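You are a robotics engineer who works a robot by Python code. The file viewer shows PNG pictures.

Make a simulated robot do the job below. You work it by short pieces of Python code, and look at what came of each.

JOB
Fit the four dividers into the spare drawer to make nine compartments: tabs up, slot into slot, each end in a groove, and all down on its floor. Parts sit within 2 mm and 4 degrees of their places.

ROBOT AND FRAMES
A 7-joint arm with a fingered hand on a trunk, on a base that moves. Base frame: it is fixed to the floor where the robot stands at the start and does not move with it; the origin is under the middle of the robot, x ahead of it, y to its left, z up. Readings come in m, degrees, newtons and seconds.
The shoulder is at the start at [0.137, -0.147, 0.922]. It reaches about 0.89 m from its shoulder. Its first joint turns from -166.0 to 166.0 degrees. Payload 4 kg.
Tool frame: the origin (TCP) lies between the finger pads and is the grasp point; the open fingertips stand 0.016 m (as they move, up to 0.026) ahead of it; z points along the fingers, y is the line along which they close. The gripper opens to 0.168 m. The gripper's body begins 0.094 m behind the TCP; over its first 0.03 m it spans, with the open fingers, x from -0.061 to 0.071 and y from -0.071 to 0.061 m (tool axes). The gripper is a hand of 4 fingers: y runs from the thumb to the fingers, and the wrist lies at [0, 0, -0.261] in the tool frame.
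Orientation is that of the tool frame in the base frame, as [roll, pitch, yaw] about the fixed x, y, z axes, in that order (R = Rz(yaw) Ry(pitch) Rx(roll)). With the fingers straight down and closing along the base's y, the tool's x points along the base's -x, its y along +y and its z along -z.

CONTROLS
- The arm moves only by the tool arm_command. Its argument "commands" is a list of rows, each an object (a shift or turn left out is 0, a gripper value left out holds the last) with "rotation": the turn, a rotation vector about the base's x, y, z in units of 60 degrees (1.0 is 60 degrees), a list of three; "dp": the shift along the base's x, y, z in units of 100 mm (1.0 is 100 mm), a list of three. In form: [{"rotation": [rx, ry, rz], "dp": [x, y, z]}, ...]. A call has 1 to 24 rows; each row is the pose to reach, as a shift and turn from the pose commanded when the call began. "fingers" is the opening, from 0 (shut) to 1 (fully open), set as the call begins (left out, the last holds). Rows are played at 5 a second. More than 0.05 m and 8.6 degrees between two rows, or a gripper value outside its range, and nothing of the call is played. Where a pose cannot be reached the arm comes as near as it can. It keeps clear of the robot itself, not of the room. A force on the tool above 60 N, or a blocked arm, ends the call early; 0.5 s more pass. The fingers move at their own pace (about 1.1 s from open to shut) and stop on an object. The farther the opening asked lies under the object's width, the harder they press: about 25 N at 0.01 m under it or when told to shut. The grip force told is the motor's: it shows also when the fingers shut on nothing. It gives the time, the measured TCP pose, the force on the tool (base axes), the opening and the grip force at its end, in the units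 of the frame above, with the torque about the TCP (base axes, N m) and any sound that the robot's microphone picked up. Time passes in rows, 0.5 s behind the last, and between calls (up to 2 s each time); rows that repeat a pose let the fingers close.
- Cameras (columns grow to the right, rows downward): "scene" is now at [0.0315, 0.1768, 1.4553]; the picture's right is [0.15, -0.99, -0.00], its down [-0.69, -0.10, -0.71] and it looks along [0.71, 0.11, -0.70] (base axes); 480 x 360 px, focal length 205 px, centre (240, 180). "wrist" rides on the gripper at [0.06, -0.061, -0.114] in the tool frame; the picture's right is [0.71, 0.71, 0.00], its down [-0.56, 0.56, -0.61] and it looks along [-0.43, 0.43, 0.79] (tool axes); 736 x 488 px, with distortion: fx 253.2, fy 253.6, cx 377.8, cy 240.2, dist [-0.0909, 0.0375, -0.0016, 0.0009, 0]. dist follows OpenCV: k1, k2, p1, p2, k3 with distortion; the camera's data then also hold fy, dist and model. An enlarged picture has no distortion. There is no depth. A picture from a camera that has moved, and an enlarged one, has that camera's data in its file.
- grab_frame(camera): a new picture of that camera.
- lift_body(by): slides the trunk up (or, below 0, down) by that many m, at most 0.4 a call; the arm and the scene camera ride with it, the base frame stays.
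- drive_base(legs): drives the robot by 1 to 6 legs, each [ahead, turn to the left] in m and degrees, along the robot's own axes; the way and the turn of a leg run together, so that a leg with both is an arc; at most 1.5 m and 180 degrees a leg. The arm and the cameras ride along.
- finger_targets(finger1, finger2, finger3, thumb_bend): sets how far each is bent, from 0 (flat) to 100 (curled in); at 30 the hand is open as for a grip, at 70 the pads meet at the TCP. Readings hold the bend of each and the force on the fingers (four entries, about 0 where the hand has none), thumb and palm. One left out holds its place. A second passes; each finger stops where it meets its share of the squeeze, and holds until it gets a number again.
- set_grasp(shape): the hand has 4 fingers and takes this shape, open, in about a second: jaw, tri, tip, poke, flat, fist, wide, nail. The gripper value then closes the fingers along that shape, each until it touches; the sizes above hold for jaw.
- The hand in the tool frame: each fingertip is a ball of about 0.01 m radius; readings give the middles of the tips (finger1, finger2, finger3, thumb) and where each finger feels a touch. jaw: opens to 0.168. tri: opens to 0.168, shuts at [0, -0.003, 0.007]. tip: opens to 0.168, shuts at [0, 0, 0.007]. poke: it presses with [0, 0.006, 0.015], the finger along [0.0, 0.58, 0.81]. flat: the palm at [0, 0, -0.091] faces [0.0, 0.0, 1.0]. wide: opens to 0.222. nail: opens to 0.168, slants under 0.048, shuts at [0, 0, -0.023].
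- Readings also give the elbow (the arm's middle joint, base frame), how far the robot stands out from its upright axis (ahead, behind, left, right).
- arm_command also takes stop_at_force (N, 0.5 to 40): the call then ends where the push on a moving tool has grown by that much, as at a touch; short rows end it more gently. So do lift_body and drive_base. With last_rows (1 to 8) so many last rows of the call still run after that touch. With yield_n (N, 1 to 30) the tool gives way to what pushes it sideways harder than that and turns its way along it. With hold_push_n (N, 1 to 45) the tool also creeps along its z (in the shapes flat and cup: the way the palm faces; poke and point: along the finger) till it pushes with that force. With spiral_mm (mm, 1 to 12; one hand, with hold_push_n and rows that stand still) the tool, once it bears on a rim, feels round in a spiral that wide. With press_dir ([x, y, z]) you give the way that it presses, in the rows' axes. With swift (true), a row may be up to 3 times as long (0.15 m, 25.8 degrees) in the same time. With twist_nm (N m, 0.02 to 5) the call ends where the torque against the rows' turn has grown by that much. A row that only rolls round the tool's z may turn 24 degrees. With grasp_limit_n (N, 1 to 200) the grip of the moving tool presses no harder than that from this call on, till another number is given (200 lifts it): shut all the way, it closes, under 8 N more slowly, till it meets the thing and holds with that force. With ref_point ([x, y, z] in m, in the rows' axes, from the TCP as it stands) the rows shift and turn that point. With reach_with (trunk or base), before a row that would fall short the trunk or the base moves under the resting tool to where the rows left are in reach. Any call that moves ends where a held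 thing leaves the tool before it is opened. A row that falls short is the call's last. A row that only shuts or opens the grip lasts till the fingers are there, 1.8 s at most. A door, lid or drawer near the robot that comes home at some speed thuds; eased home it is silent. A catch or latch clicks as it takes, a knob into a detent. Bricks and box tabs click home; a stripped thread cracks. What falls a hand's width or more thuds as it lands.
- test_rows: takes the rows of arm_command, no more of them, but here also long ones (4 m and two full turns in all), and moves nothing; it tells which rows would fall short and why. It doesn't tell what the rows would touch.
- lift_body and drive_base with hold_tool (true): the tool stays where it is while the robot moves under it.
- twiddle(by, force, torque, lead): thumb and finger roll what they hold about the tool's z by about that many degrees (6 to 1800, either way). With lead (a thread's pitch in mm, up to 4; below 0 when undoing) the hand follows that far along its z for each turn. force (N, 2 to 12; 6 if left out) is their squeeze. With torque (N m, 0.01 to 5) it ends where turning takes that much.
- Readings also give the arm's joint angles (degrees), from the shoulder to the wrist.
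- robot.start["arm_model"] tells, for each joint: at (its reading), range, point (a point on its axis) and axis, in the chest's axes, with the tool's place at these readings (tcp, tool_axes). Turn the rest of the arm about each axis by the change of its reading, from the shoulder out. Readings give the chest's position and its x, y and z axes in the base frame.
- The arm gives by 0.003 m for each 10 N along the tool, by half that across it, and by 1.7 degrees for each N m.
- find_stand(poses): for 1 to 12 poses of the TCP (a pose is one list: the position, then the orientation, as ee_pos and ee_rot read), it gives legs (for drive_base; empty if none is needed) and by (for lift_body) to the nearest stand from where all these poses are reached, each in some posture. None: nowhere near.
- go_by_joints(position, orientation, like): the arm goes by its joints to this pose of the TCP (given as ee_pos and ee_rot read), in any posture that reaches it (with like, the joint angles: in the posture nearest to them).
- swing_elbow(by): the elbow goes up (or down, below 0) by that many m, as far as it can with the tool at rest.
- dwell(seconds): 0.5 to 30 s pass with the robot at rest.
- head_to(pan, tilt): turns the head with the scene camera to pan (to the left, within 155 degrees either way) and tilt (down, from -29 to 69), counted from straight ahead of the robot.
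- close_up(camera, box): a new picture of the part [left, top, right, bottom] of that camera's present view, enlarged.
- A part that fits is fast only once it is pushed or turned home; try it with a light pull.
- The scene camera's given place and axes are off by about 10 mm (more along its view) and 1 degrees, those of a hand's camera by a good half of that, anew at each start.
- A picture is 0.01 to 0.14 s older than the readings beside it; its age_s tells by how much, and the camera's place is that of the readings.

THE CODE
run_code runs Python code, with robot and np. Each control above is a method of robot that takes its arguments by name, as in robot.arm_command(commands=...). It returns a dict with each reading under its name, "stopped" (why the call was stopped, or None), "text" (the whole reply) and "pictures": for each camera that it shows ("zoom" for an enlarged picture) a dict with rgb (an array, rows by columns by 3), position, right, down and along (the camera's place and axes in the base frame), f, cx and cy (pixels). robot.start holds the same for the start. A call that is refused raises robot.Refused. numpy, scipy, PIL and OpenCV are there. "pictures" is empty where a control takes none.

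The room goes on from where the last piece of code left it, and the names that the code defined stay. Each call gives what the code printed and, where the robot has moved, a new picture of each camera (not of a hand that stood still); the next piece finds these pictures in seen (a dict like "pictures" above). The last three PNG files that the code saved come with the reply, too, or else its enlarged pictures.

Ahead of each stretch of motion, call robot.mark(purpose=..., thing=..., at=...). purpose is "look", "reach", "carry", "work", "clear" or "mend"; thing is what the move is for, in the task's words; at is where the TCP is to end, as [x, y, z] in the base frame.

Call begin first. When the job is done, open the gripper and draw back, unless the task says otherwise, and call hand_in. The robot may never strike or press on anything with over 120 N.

Request:
begin()

```text
The code runs in /workdir/runs/start0.
time_s: 0.0
ee_pos: [0.3899, -0.3136, 1.0392]
ee_rot: [180.0, 0.1, 179.9]
contact_force: [0.3, -1.5, -0.6]
moment: [-0.03, -0.02, 0.02]
finger_gap: 0.168
finger_force: 0.1
shape: jaw
bend: [30.0, 30.0, 30.0, 30.0]
finger forces: [0.1, 0.1, 0.1, 0.0, 0.1, 0.0]
fingertips: [[0.093, 0.0002, 0.0063], [0.0, 0.093, 0.0068], [-0.0925, -0.0002, 0.0073], [0.0003, -0.0933, 0.0069]]
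joint angles: [62.5, -22.6, -2.8, 92.8, -27.2, 90.0, -102.7]
elbow: [0.1541, -0.161, 1.2653]
trunk travel left (down, up): [-0.485, 0.105]
robot x, y, heading: [0.0011, -0.0044, -0.3]
stands out: [0.495, 0.255, 0.267, 0.419]
chest position: [-0.0003, 0.0001, 1.0023]
chest axes: [[1.0, 0.0, 0.0], [0.0, 1.0, 0.0001], [0.0, -0.0001, 1.0]]
head pan, tilt: [8.6, 44.5]
at 0 s; pictures: scene, wrist
```

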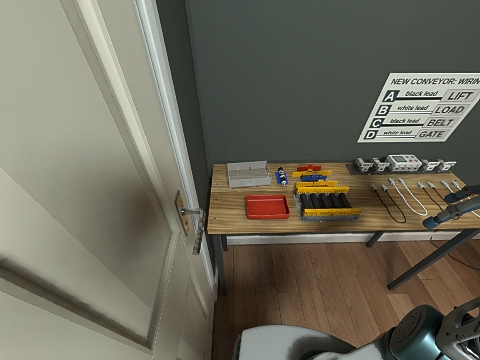

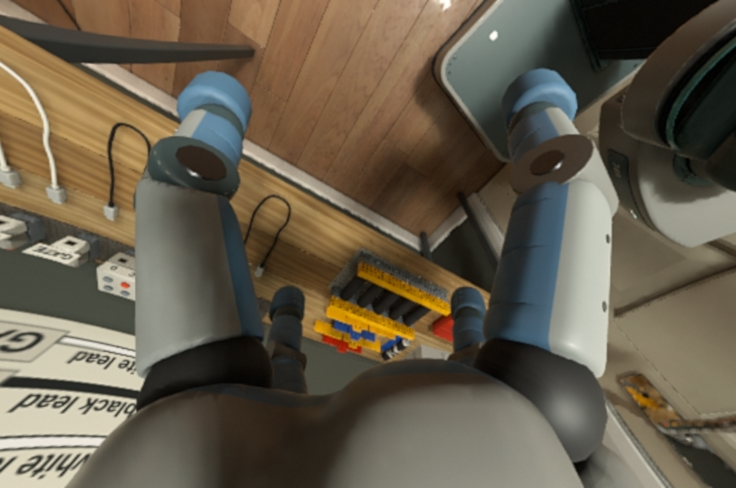

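```python
print(robot.start.keys())
for k,v in robot.start.items():
    if k not in ('pictures','text'): print(k, v)
r=robot.close_up(camera='scene', box=[210,150,310,230])
p=r['pictures']['zoom']; print({k:(v if k!='rgb' else v.shape) for k,v in p.items()})
print({k:(v if k!='rgb' else v.shape) for k,v in robot.start['pictures']['scene'].items()})
r=robot.close_up(camera='scene', box=[200,130,480,290])
```

```text
dict_keys(['stopped', 'text', 'time_s', 'ee_pos', 'ee_rot', 'contact_force', 'moment', 'finger_gap', 'finger_force', 'shape', 'bend', 'finger forces', 'fingertips', 'joint angles', 'elbow', 'trunk travel left (down, up)', 'robot x, y, heading', 'stands out', 'chest position', 'chest axes', 'head pan, tilt', 'pictures', 'arm_model'])
stopped None
time_s 0.0
ee_pos [0.3899, -0.3136, 1.0392]
ee_rot [180.0, 0.1, 179.9]
contact_force [0.3, -1.5, -0.6]
moment [-0.03, -0.02, 0.02]
finger_gap 0.168
finger_force 0.1
shape jaw
bend [30.0, 30.0, 30.0, 30.0]
finger forces [0.1, 0.1, 0.1, 0.0, 0.1, 0.0]
fingertips [[0.093, 0.0002, 0.0063], [0.0, 0.093, 0.0068], [-0.0925, -0.0002, 0.0073], [0.0003, -0.0933, 0.0069]]
joint angles [62.5, -22.6, -2.8, 92.8, -27.2, 90.0, -102.7]
elbow [0.1541, -0.161, 1.2653]
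trunk travel left (down, up) [-0.485, 0.105]
robot x, y, heading [0.0011, -0.0044, -0.3]
stands out [0.495, 0.255, 0.267, 0.419]
chest position [-0.0003, 0.0001, 1.0023]
chest axes [[1.0, 0.0, 0.0], [0.0, 1.0, 0.0001], [0.0, -0.0001, 1.0]]
head pan, tilt [8.6, 44.5]
arm_model {'at': [62.46, -22.58, -2.84, 92.84, -27.17, 90.0, -102.71], 'range': [[-164.0, 164.0], [-135.0, 135.0], [-84.0, 118.0], [2.0, 147.0], [-84.0, 84.0], [-115.0, 115.0], [-172.0, 172.0]], 'point': [[0.06, 0.0, -0.1597], [0.1368, -0.1471, -0.0797], [0.1368, -0.1471, 0.0001], [0.1544, -0.1618, 0.2638], [0.3167, -0.2974, 0.2998], [0.3898, -0.3139, 0.2998], [0.3898, -0.3139, 0.2298]], 'axis': [[0.0, -0.0001, -1.0], [0.0, -0.0001, -1.0], [0.6411, 0.7675, 0.0], [0.6411, 0.7675, 0.0], [0.0, 0.0, -1.0], [0.2198, 0.9755, 0.0], [0.0, -0.0001, -1.0]], 'slides': [False, False, False, False, False, False, False], 'tcp': [0.3898, -0.3139, 0.039], 'tool_axes': [[-1.0, -0.0001, 0.0], [-0.0001, 1.0, -0.0001], [0.0, -0.0001, -1.0]]}
{'position': array([0.0315, 0.1768, 1.4553]), 'right': array([ 1.500e-01, -9.887e-01, -1.000e-04]), 'down': array([-0.6925, -0.105 , -0.7138]), 'along': array([ 0.7057,  0.1071, -0.7004]), 'f': 924.4, 'cx': 150.0, 'cy': 135.0, 'age_s': 0.039, 'rgb': (360, 480, 3)}
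{'position': array([0.0315, 0.1768, 1.4553]), 'right': array([ 1.500e-01, -9.887e-01, -1.000e-04]), 'down': array([-0.6925, -0.105 , -0.7138]), 'along': array([ 0.7057,  0.1071, -0.7004]), 'f': 205.4, 'cx': 240.0, 'cy': 180.0, 'age_s': 0.039, 'rgb': (360, 480, 3)}
at 0 s; pictures: 002_zoom.png, 003_zoom.png
```

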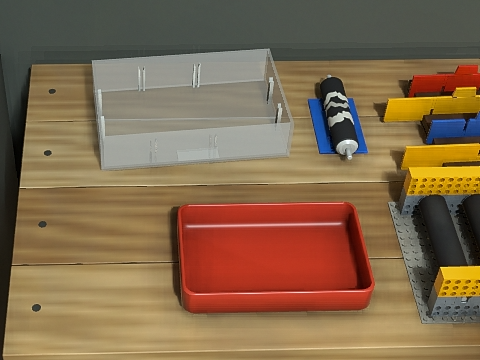

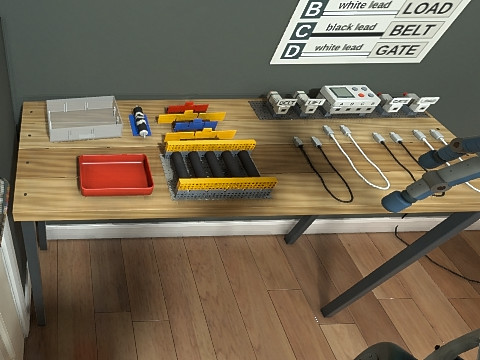

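```python
r=robot.close_up(camera='scene', box=[220,150,280,195]); z1=r['pictures']['zoom']
r=robot.close_up(camera='scene', box=[285,152,345,197]); z2=r['pictures']['zoom']
from PIL import Image
for n,z in (('a',z1),('b',z2)):
    Image.fromarray(z['rgb']).resize((1440,1080),Image.LANCZOS).save(n+'.png')
    print({k:(v if k!='rgb' else v.shape) for k,v in z.items()})
```

```text
{'position': array([0.0315, 0.1768, 1.4553]), 'right': array([ 1.500e-01, -9.887e-01, -1.000e-04]), 'down': array([-0.6925, -0.105 , -0.7138]), 'along': array([ 0.7057,  0.1071, -0.7004]), 'f': 1643.3, 'cx': 160.0, 'cy': 240.0, 'age_s': 0.039, 'rgb': (360, 480, 3)}
{'position': array([0.0315, 0.1768, 1.4553]), 'right': array([ 1.500e-01, -9.887e-01, -1.000e-04]), 'down': array([-0.6925, -0.105 , -0.7138]), 'along': array([ 0.7057,  0.1071, -0.7004]), 'f': 1643.3, 'cx': -360.0, 'cy': 224.0, 'age_s': 0.039, 'rgb': (360, 480, 3)}
at 0 s; pictures: a.png, b.png
```

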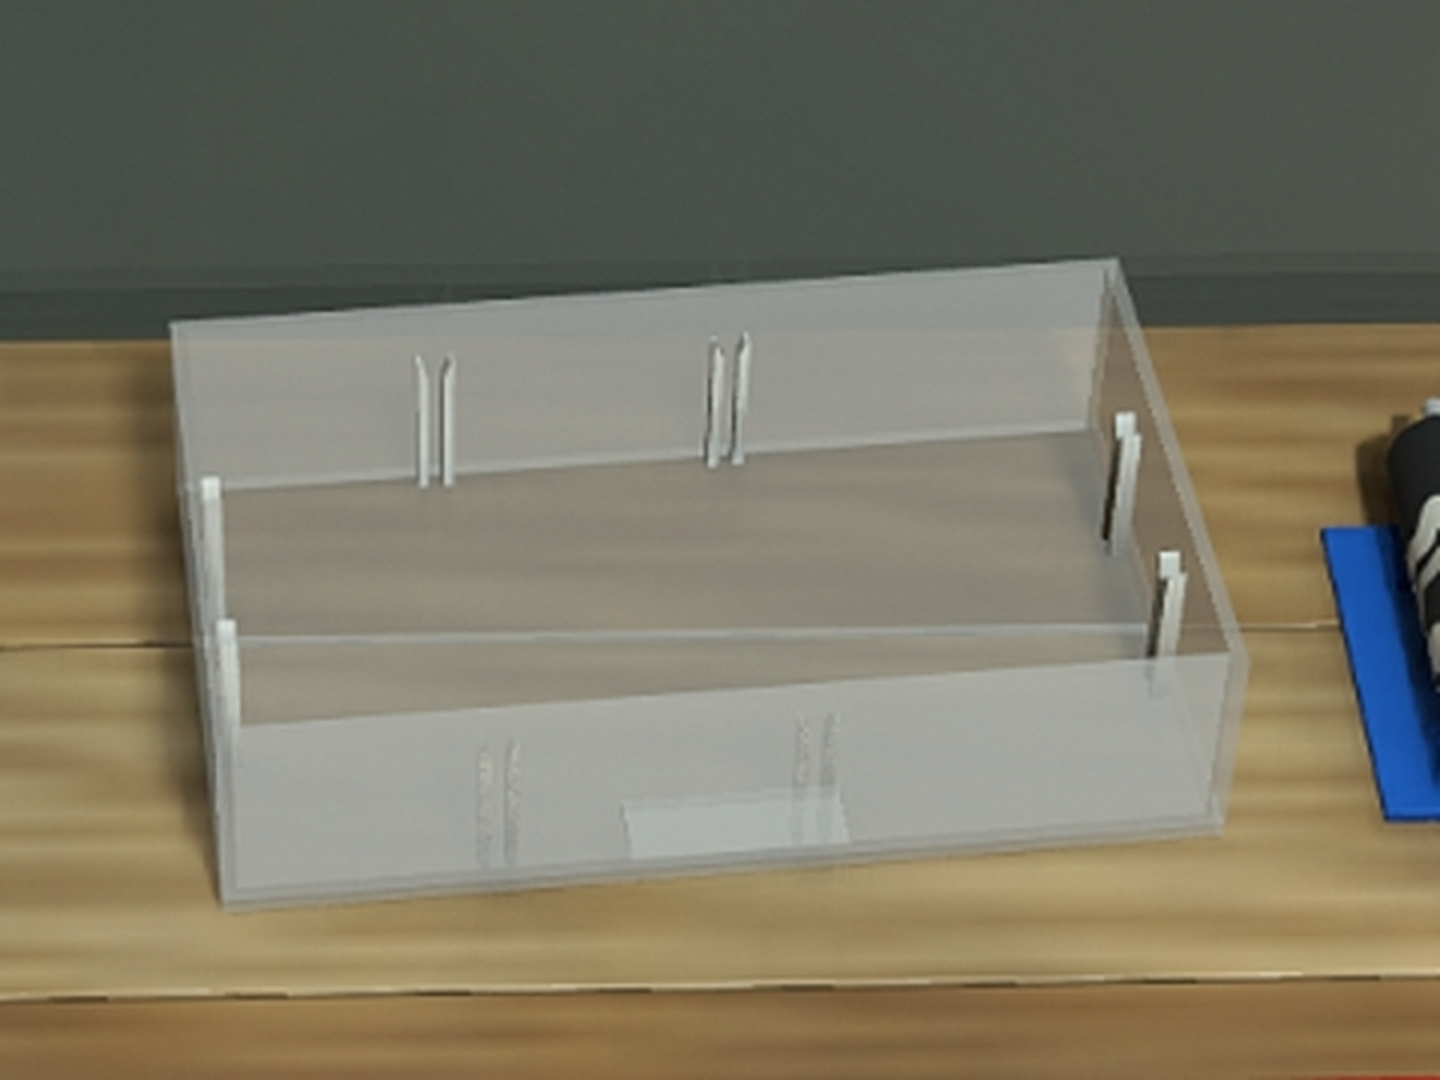

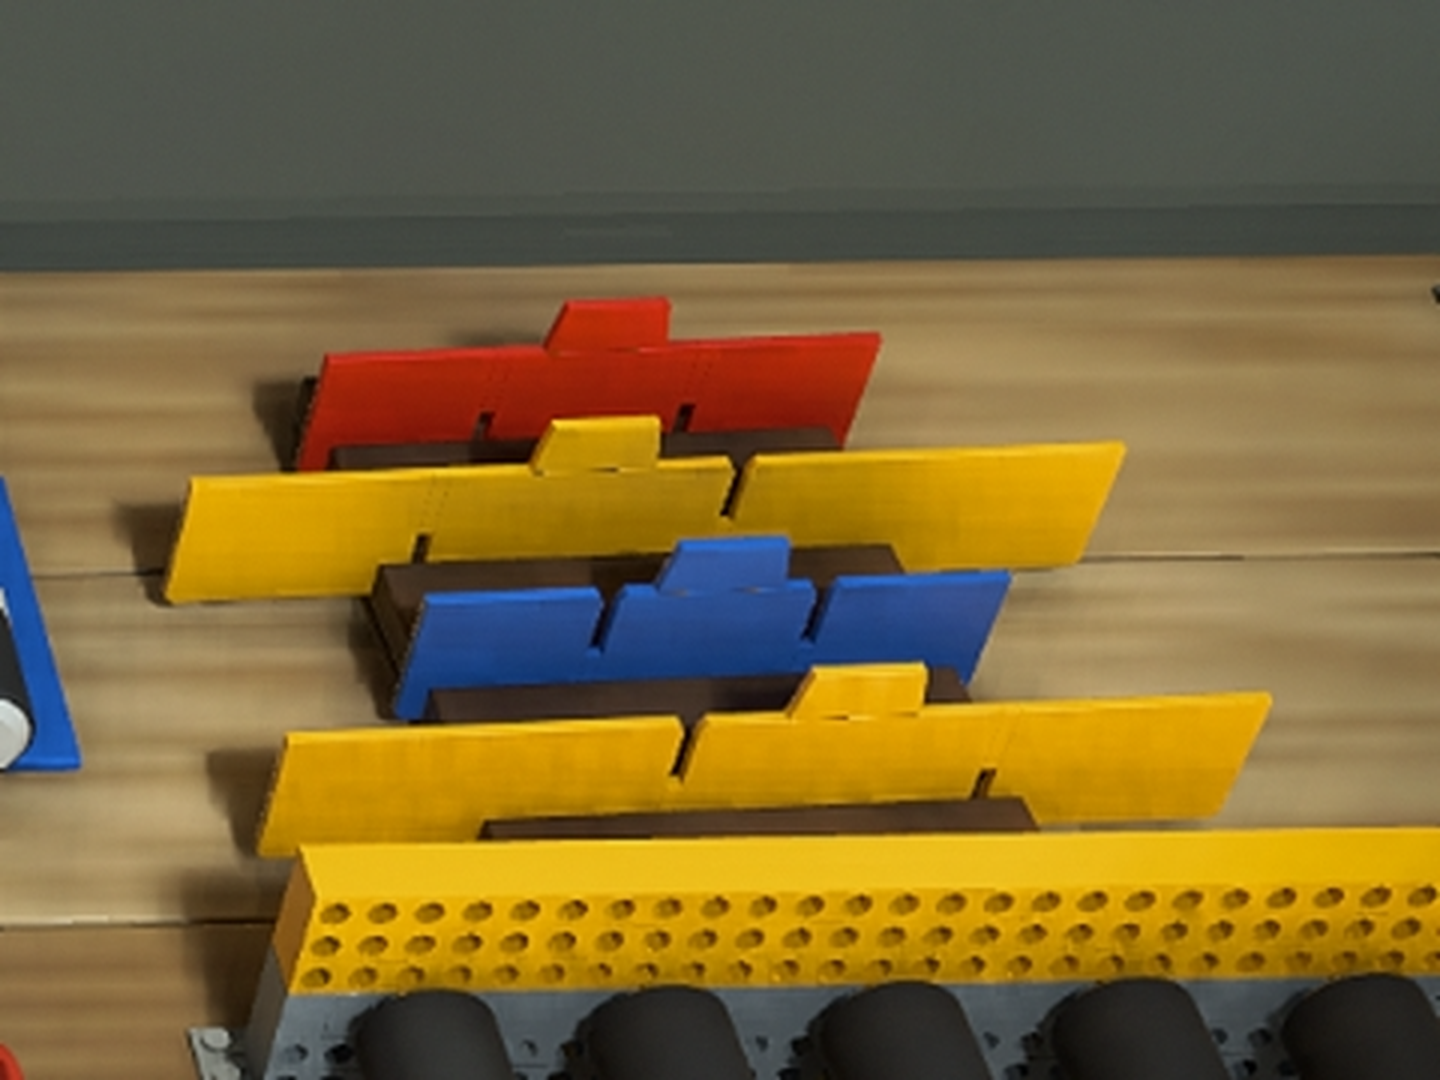

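```python
import cv2, pickle
def info(z): return {k:(np.round(v,4).tolist() if isinstance(v,np.ndarray) and k!='rgb' else v) for k,v in z.items() if k!='rgb'}
print(info(robot.start['pictures']['wrist']))
def save(z,n,s=2):
    im=Image.fromarray(z['rgb']); im.resize((int(im.width*s),int(im.height*s)),Image.LANCZOS).save(n+'.png')
r=robot.close_up(camera='wrist', box=[300,240,480,380]); zw=r['pictures']['zoom']; print(info(zw), zw['rgb'].shape)
save(zw,'a',2)
r=robot.close_up(camera='scene', box=[270,155,370,230]); zs=r['pictures']['zoom']; print(info(zs))
save(zs,'b',3)
save(robot.start['pictures']['scene'],'c',3)
```

```text
{'position': [0.3279, -0.3739, 1.1546], 'right': [-0.7072, 0.707, -0.0007], 'down': [0.5568, 0.5576, 0.6156], 'along': [0.4356, 0.435, -0.7881], 'f': 253.2, 'cx': 377.8, 'cy': 240.2, 'fy': 253.6, 'dist': [-0.0909, 0.0375, -0.0016, 0.0009, 0.0], 'model': 'radial', 'age_s': 0.021}
{'position': [0.3279, -0.3739, 1.1546], 'right': [-0.7072, 0.707, -0.0007], 'down': [0.5568, 0.5576, 0.6156], 'along': [0.4356, 0.435, -0.7881], 'f': 847.1, 'cx': 325.5, 'cy': 0.4, 'age_s': 0.021} (486, 736, 3)
{'position': [0.0315, 0.1768, 1.4553], 'right': [0.15, -0.9887, -0.0001], 'down': [-0.6925, -0.105, -0.7138], 'along': [0.7057, 0.1071, -0.7004], 'f': 986.0, 'cx': -144.0, 'cy': 120.0, 'age_s': 0.039}
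at 0 s; pictures: a.png, b.png, c.png
```

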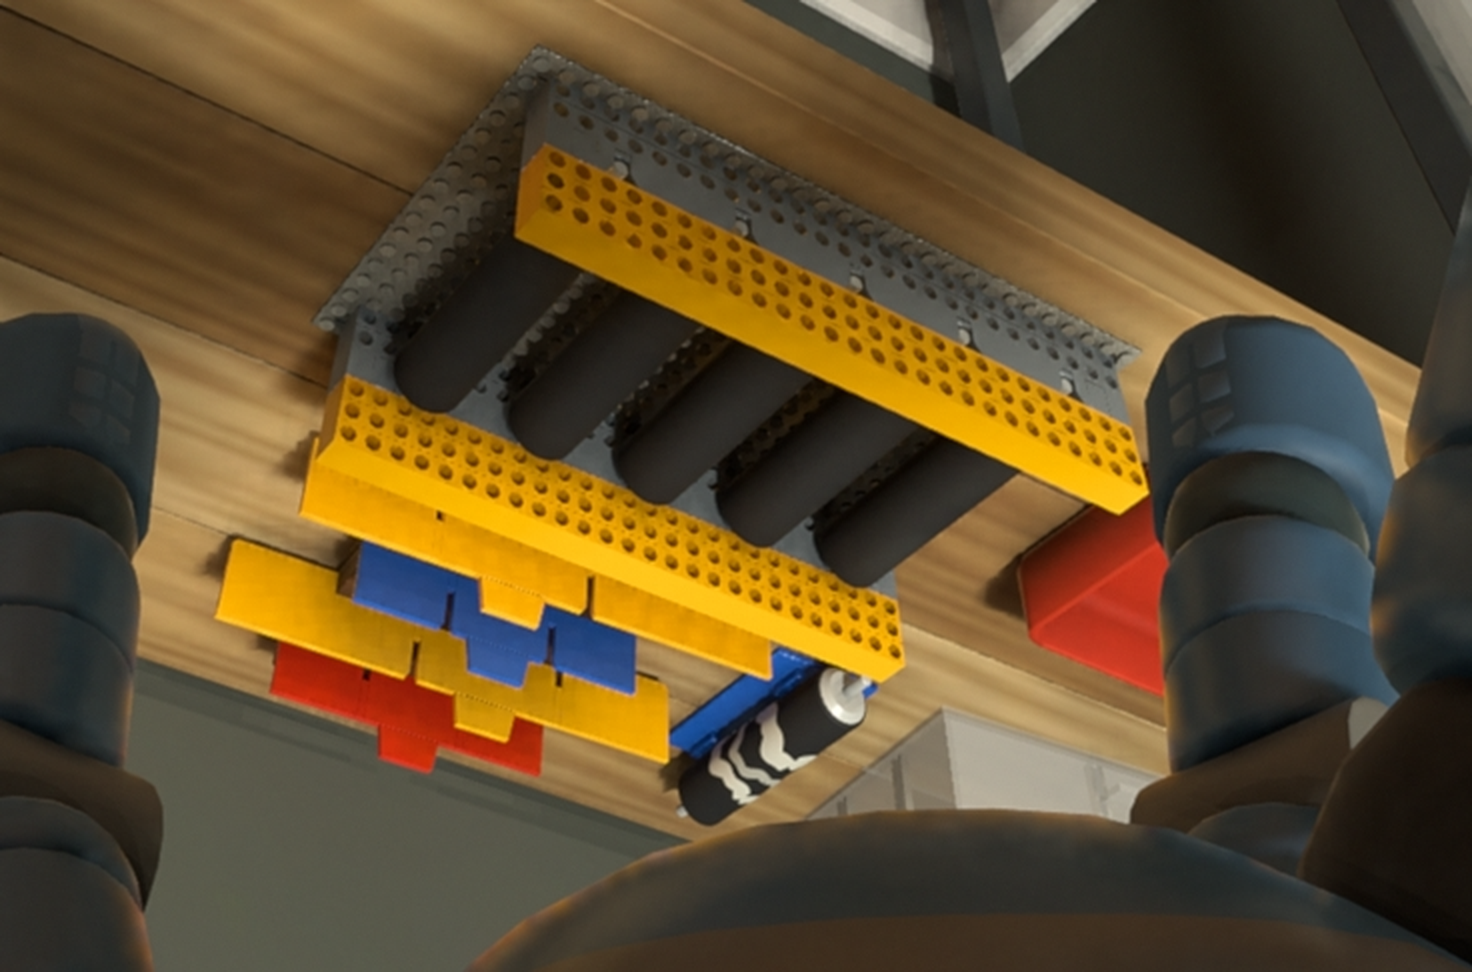

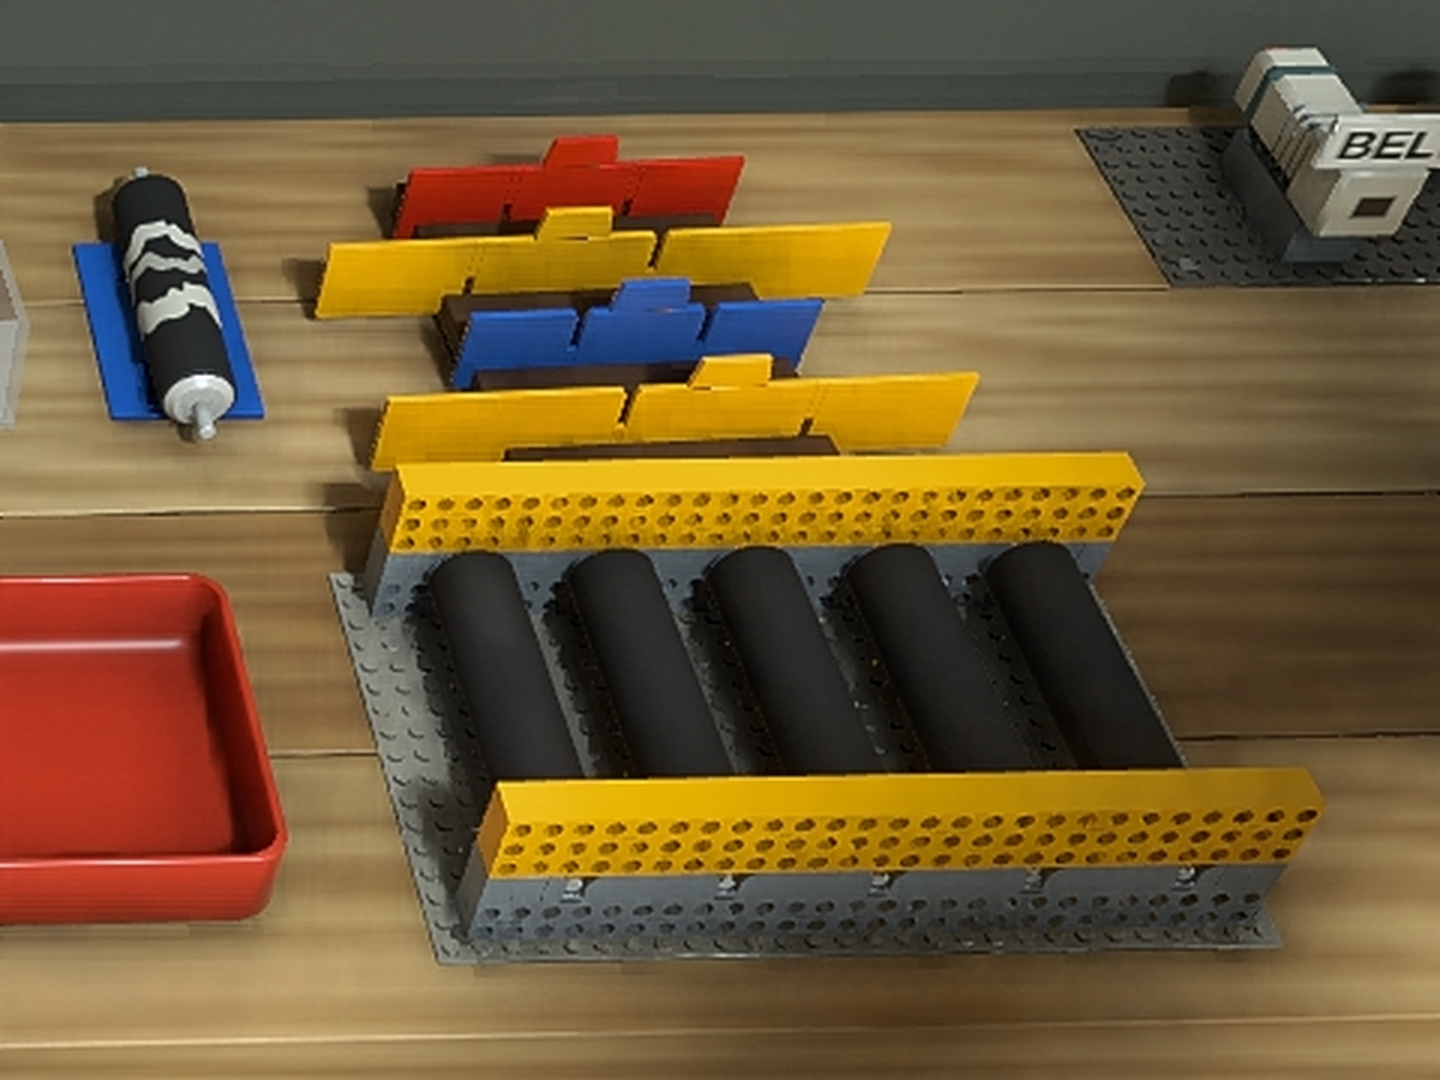

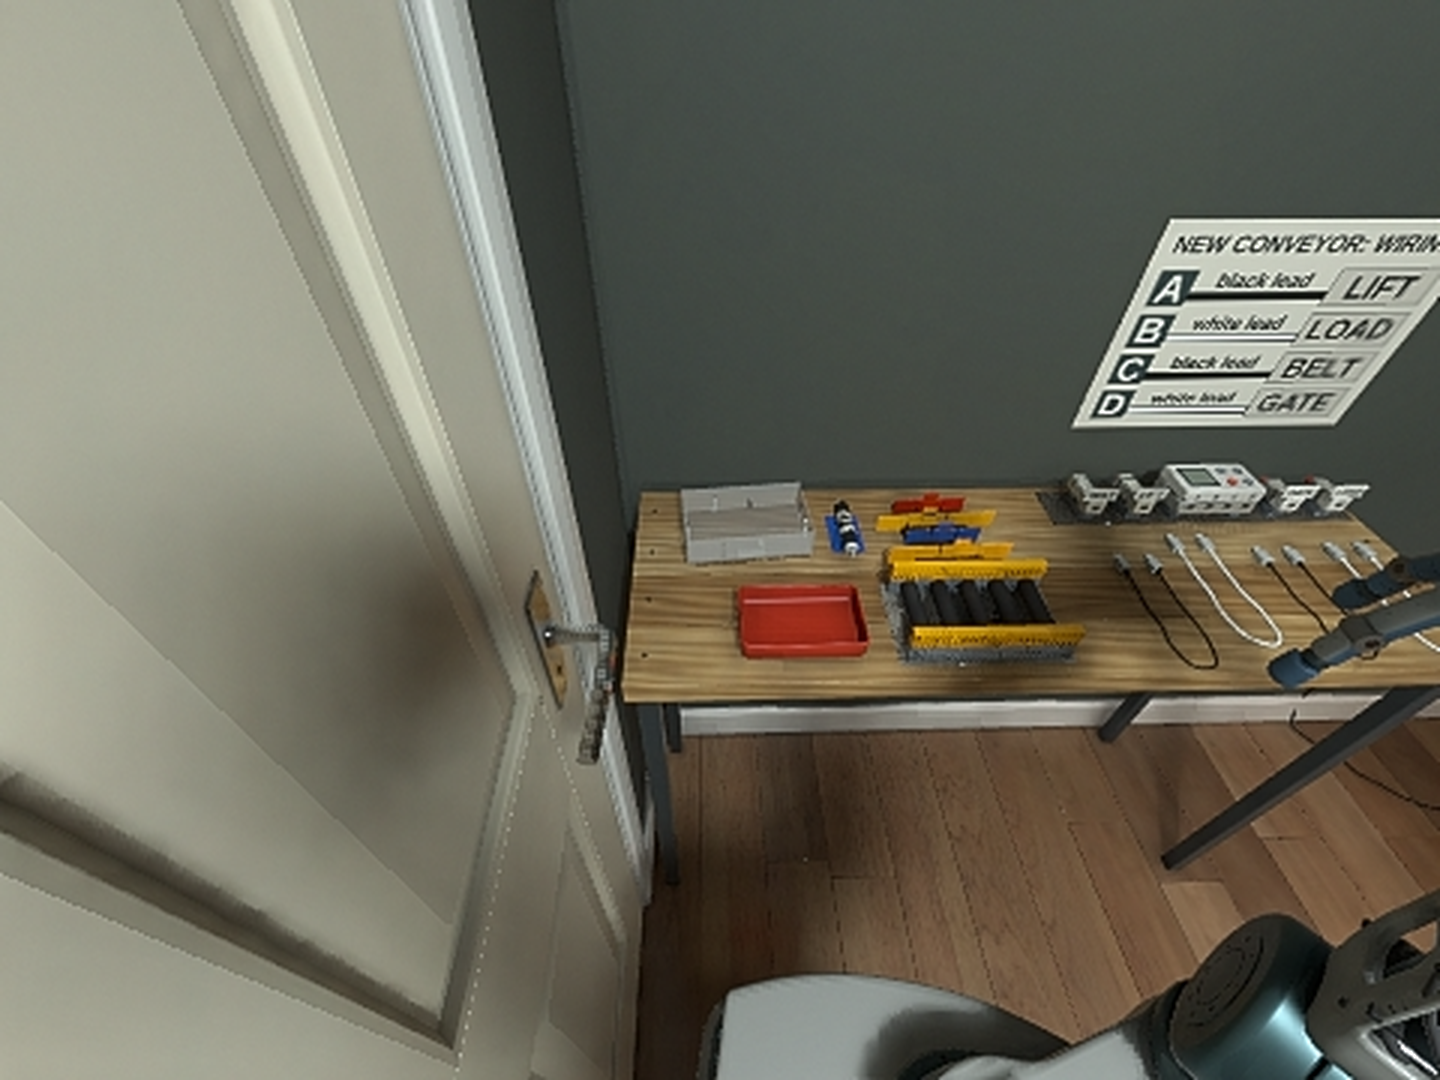

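```python
def ray(z,u,v,s=1):
    u=u/s; v=v/s
    d=np.array(z['along'])+(u-z['cx'])/z['f']*np.array(z['right'])+(v-z['cy'])/z.get('fy',z['f'])*np.array(z['down'])
    return np.array(z['position']), d/np.linalg.norm(d)
def tri(rays):
    A=np.zeros((3,3));b=np.zeros(3)
    for o,d in rays:
        M=np.eye(3)-np.outer(d,d);A+=M;b+=M@o
    p=np.linalg.solve(A,b)
    return p,[np.linalg.norm((np.eye(3)-np.outer(d,d))@(p-o)) for o,d in rays]
def onz(z,u,v,h,s=1):
    o,d=ray(z,u,v,s); return o+d*(h-o[2])/d[2]
np.set_printoptions(precision=4,suppress=True,linewidth=160)
for n,a,b in [('blue tabL',(625,280),(522,686)),('blue tabR',(688,279),(468,670)),('conv',(498,784),(1148,492)),('plateFL',(440,963),(1140,352)),('plateFR',(1283,946),(538,45)),
   ('y1 TR',(891,223),(217,616)),('y1 TL',(330,245),(668,762)),('y1 BR',(860,294),(233,540)),('red TR',(745,157),(271,692)),('red TL',(410,170),(540,776)),('y2 TR',(979,373),(301,513)),('y2 TL',(388,398),(770,678)),('blue TL',(470,312),(635,694)),('blue TR',(823,299),(352,601))]:
    p,e=tri([ray(zs,*a,3),ray(zw,*b,2)]); print(n,p,np.round(e,4))
```

```text
blue tabL [ 0.7211 -0.0386  0.8549] [0.0025 0.0025]
blue tabR [ 0.7255 -0.0576  0.8547] [0.0031 0.0031]
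conv [0.5161 0.0146 0.86  ] [0. 0.]
plateFL [0.5045 0.019  0.8071] [0.0053 0.0053]
plateFR [ 0.5415 -0.1974  0.811 ] [0.0066 0.0066]
y1 TR [ 0.7704 -0.126   0.8462] [0.0028 0.0028]
y1 TL [0.7372 0.0456 0.8431] [0.0025 0.0025]
y1 BR [ 0.771  -0.1257  0.8167] [0.0037 0.0037]
red TR [ 0.796  -0.0855  0.8457] [0.0025 0.0025]
red TL [0.7763 0.0195 0.8435] [0.0024 0.0024]
y2 TR [ 0.7072 -0.1409  0.8459] [0.0034 0.0034]
y2 TL [0.6737 0.0308 0.8424] [0.0031 0.0031]
blue TL [0.7128 0.0049 0.8434] [0.0025 0.0025]
blue TR [ 0.7333 -0.1005  0.8455] [0.0033 0.0033]
at 0 s; pictures: none, as the robot has not moved
```

```python
for n,a,h in [('bFL',(225,910),.81),('bFR',(1222,833),.81),('bBR',(1092,428),.812),('tBL',(172,324),.847),('tBR',(1117,260),.847),('tFR',(1245,650),.847),('g1',(436,486),.812),('g2',(726,464),.812)]:
    print(n,onz(z1,*a,h,3))
s0=robot.start['pictures']['scene']
for n,a,h in [('tabFL',(623,702),.81),('tabBL',(641,492),.81),('tabBR',(1340,488),.81),('tabF',(1300,690),.81),('leg',(672,884),0),('leg',(1170,868),0),('wall',(680,735),0),('wall',(1300,722),0),('door',(640,910),0),('door',(625,1075),0)]:
    print(n,onz(s0,*a,h,3))
for yaw in (0,45,100,-80,190,-170):
  for P in ([0.78,-0.03,0.86],[0.70,0.25,0.86],[0.70,0.25,0.93]):
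    r=robot.find_stand(poses=[P+[180,0,yaw]]); print(yaw,P,r['text'][:200])
```

```text
bFL [0.6266 0.3135 0.81  ]
bFR [0.6729 0.1371 0.81  ]
bBR [0.7796 0.1676 0.812 ]
tBL [0.7428 0.3445 0.847 ]
tBR [0.7894 0.1664 0.847 ]
tFR [0.6826 0.1373 0.847 ]
g1 [0.743  0.2935 0.812 ]
g2 [0.758  0.2381 0.812 ]
tabFL [0.3948 0.3477 0.81  ]
tabBL [0.7725 0.419  0.81  ]
tabBR [ 0.9538 -0.7089  0.81  ]
tabF [ 0.5322 -0.4499  0.81  ]
leg [0.4386 0.343  0.    ]
leg [ 0.6331 -0.7268  0.    ]
wall [0.7806 0.3937 0.    ]
wall [ 1.0573 -1.1878  0.    ]
door [0.3801 0.399  0.    ]
door [0.1212 0.3624 0.    ]
0 [0.78, -0.03, 0.86] legs: [[0.225, 0.0]]
by: 0.0
0 [0.7, 0.25, 0.86] legs: [[0.0, 18.4], [0.2372, 0.0], [0.0, -3.4]]
by: 0.0
0 [0.7, 0.25, 0.93] legs: [[0.0, 18.4], [0.2372, 0.0], [0.0, -3.4]]
by: 0.0
45 [0.78, -0.03, 0.86] legs: [[0.225, 0.0]]
by: 0.0
45 [0.7, 0.25, 0.86] legs: [[0.0, 18.4], [0.2372, 0.0], [0.0, -3.4]]
by: 0.0
45 [0.7, 0.25, 0.93] legs: [[0.0, 18.4], [0.2372, 0.0], [0.0, -3.4]]
by: 0.0
100 [0.78, -0.03, 0.86] legs: [[0.225, 0.0]]
by: 0.0
100 [0.7, 0.25, 0.86] legs: [[0.0, 18.4], [0.2372, 0.0], [0.0, -3.4]]
by: 0.0
100 [0.7, 0.25, 0.93] legs: [[0.0, 18.4], [0.2372, 0.0], [0.0, -3.4]]
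by: 0.0
-80 [0.78, -0.03, 0.86] legs: [[0.225, 0.0]]
by: 0.0
-80 [0.7, 0.25, 0.86] legs: [[0.0, 18.4], [0.2372, 0.0], [0.0, -3.4]]
by: 0.0
-80 [0.7, 0.25, 0.93] legs: [[0.0, 18.4], [0.2372, 0.0], [0.0, -3.4]]
by: 0.0
190 [0.78, -0.03, 0.86] legs: [[0.225, 0.0]]
by: 0.0
190 [0.7, 0.25, 0.86] legs: [[0.0, 18.4], [0.2372, 0.0], [0.0, -3.4]]
by: 0.0
190 [0.7, 0.25, 0.93] legs: [[0.0, 18.4], [0.2372, 0.0], [0.0, -3.4]]
by: 0.0
-170 [0.78, -0.03, 0.86] legs: [[0.225, 0.0]]
by: 0.0
-170 [0.7, 0.25, 0.86] legs: [[0.0, 18.4], [0.2372, 0.0], [0.0, -3.4]]
by: 0.0
-170 [0.7, 0.25, 0.93] legs: [[0.0, 18.4], [0.2372, 0.0], [0.0, -3.4]]
by: 0.0
at 0 s; pictures: scene, wrist
```

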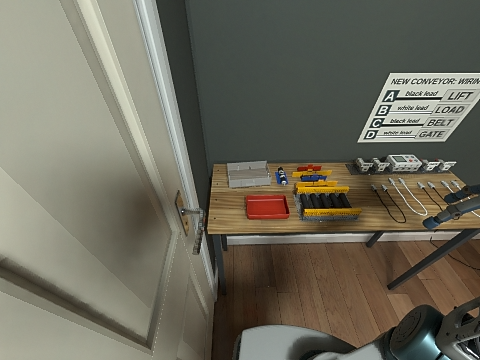

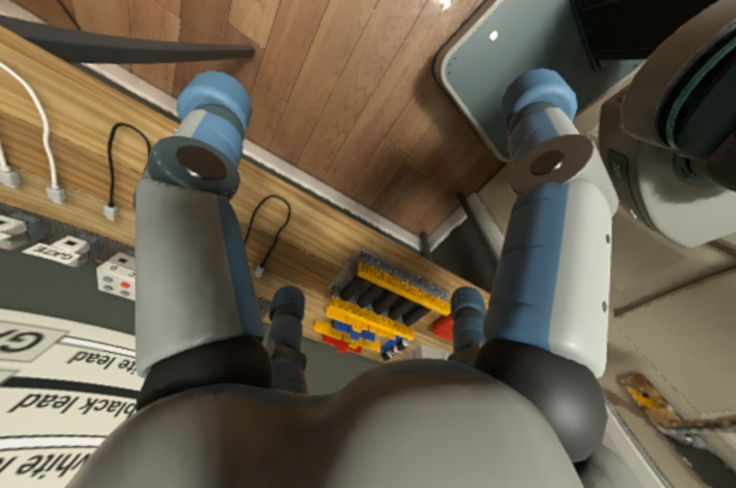

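```python
def proj(z,P):
    P=np.atleast_2d(P)-np.array(z['position'])
    x=P@np.array(z['right']);y=P@np.array(z['down']);w=P@np.array(z['along'])
    x=x/w;y=y/w
    if 'dist' in z:
        k1,k2,p1,p2,k3=z['dist'];r2=x*x+y*y;g=1+k1*r2+k2*r2**2+k3*r2**3
        x,y=x*g+2*p1*x*y+p2*(r2+2*x*x), y*g+p1*(r2+2*y*y)+2*p2*x*y
    return np.c_[z['cx']+z['f']*x, z['cy']+z.get('fy',z['f'])*y]
from PIL import ImageDraw
w0=robot.start['pictures']['wrist']
im=Image.fromarray(w0['rgb']).resize((1472,976),Image.LANCZOS);d=ImageDraw.Draw(im)
for (x,y) in [(0.06,0),(0.1368,-0.1471),(0,0)]:
    for h in np.arange(0.7,1.05,0.05):
        u,v=proj(w0,[x,y,h])[0]*2; d.ellipse([u-3,v-3,u+3,v+3],fill='red'); d.text((u+4,v),'%.2f'%h,fill='yellow')
im.save('a.png')
r=robot.close_up(camera='wrist', box=[520,0,736,300]); save(r['pictures']['zoom'],'b',2)
r=robot.close_up(camera='wrist', box=[580,340,736,488]); zh=r['pictures']['zoom'];save(zh,'c',2); print(info(zh))
```

```text
{'position': [0.3279, -0.3739, 1.1546], 'right': [-0.7072, 0.707, -0.0007], 'down': [0.5568, 0.5576, 0.6156], 'along': [0.4356, 0.435, -0.7881], 'f': 779.6, 'cx': -517.2, 'cy': -314.6, 'age_s': 0.021}
at 0 s; pictures: a.png, b.png, c.png
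```

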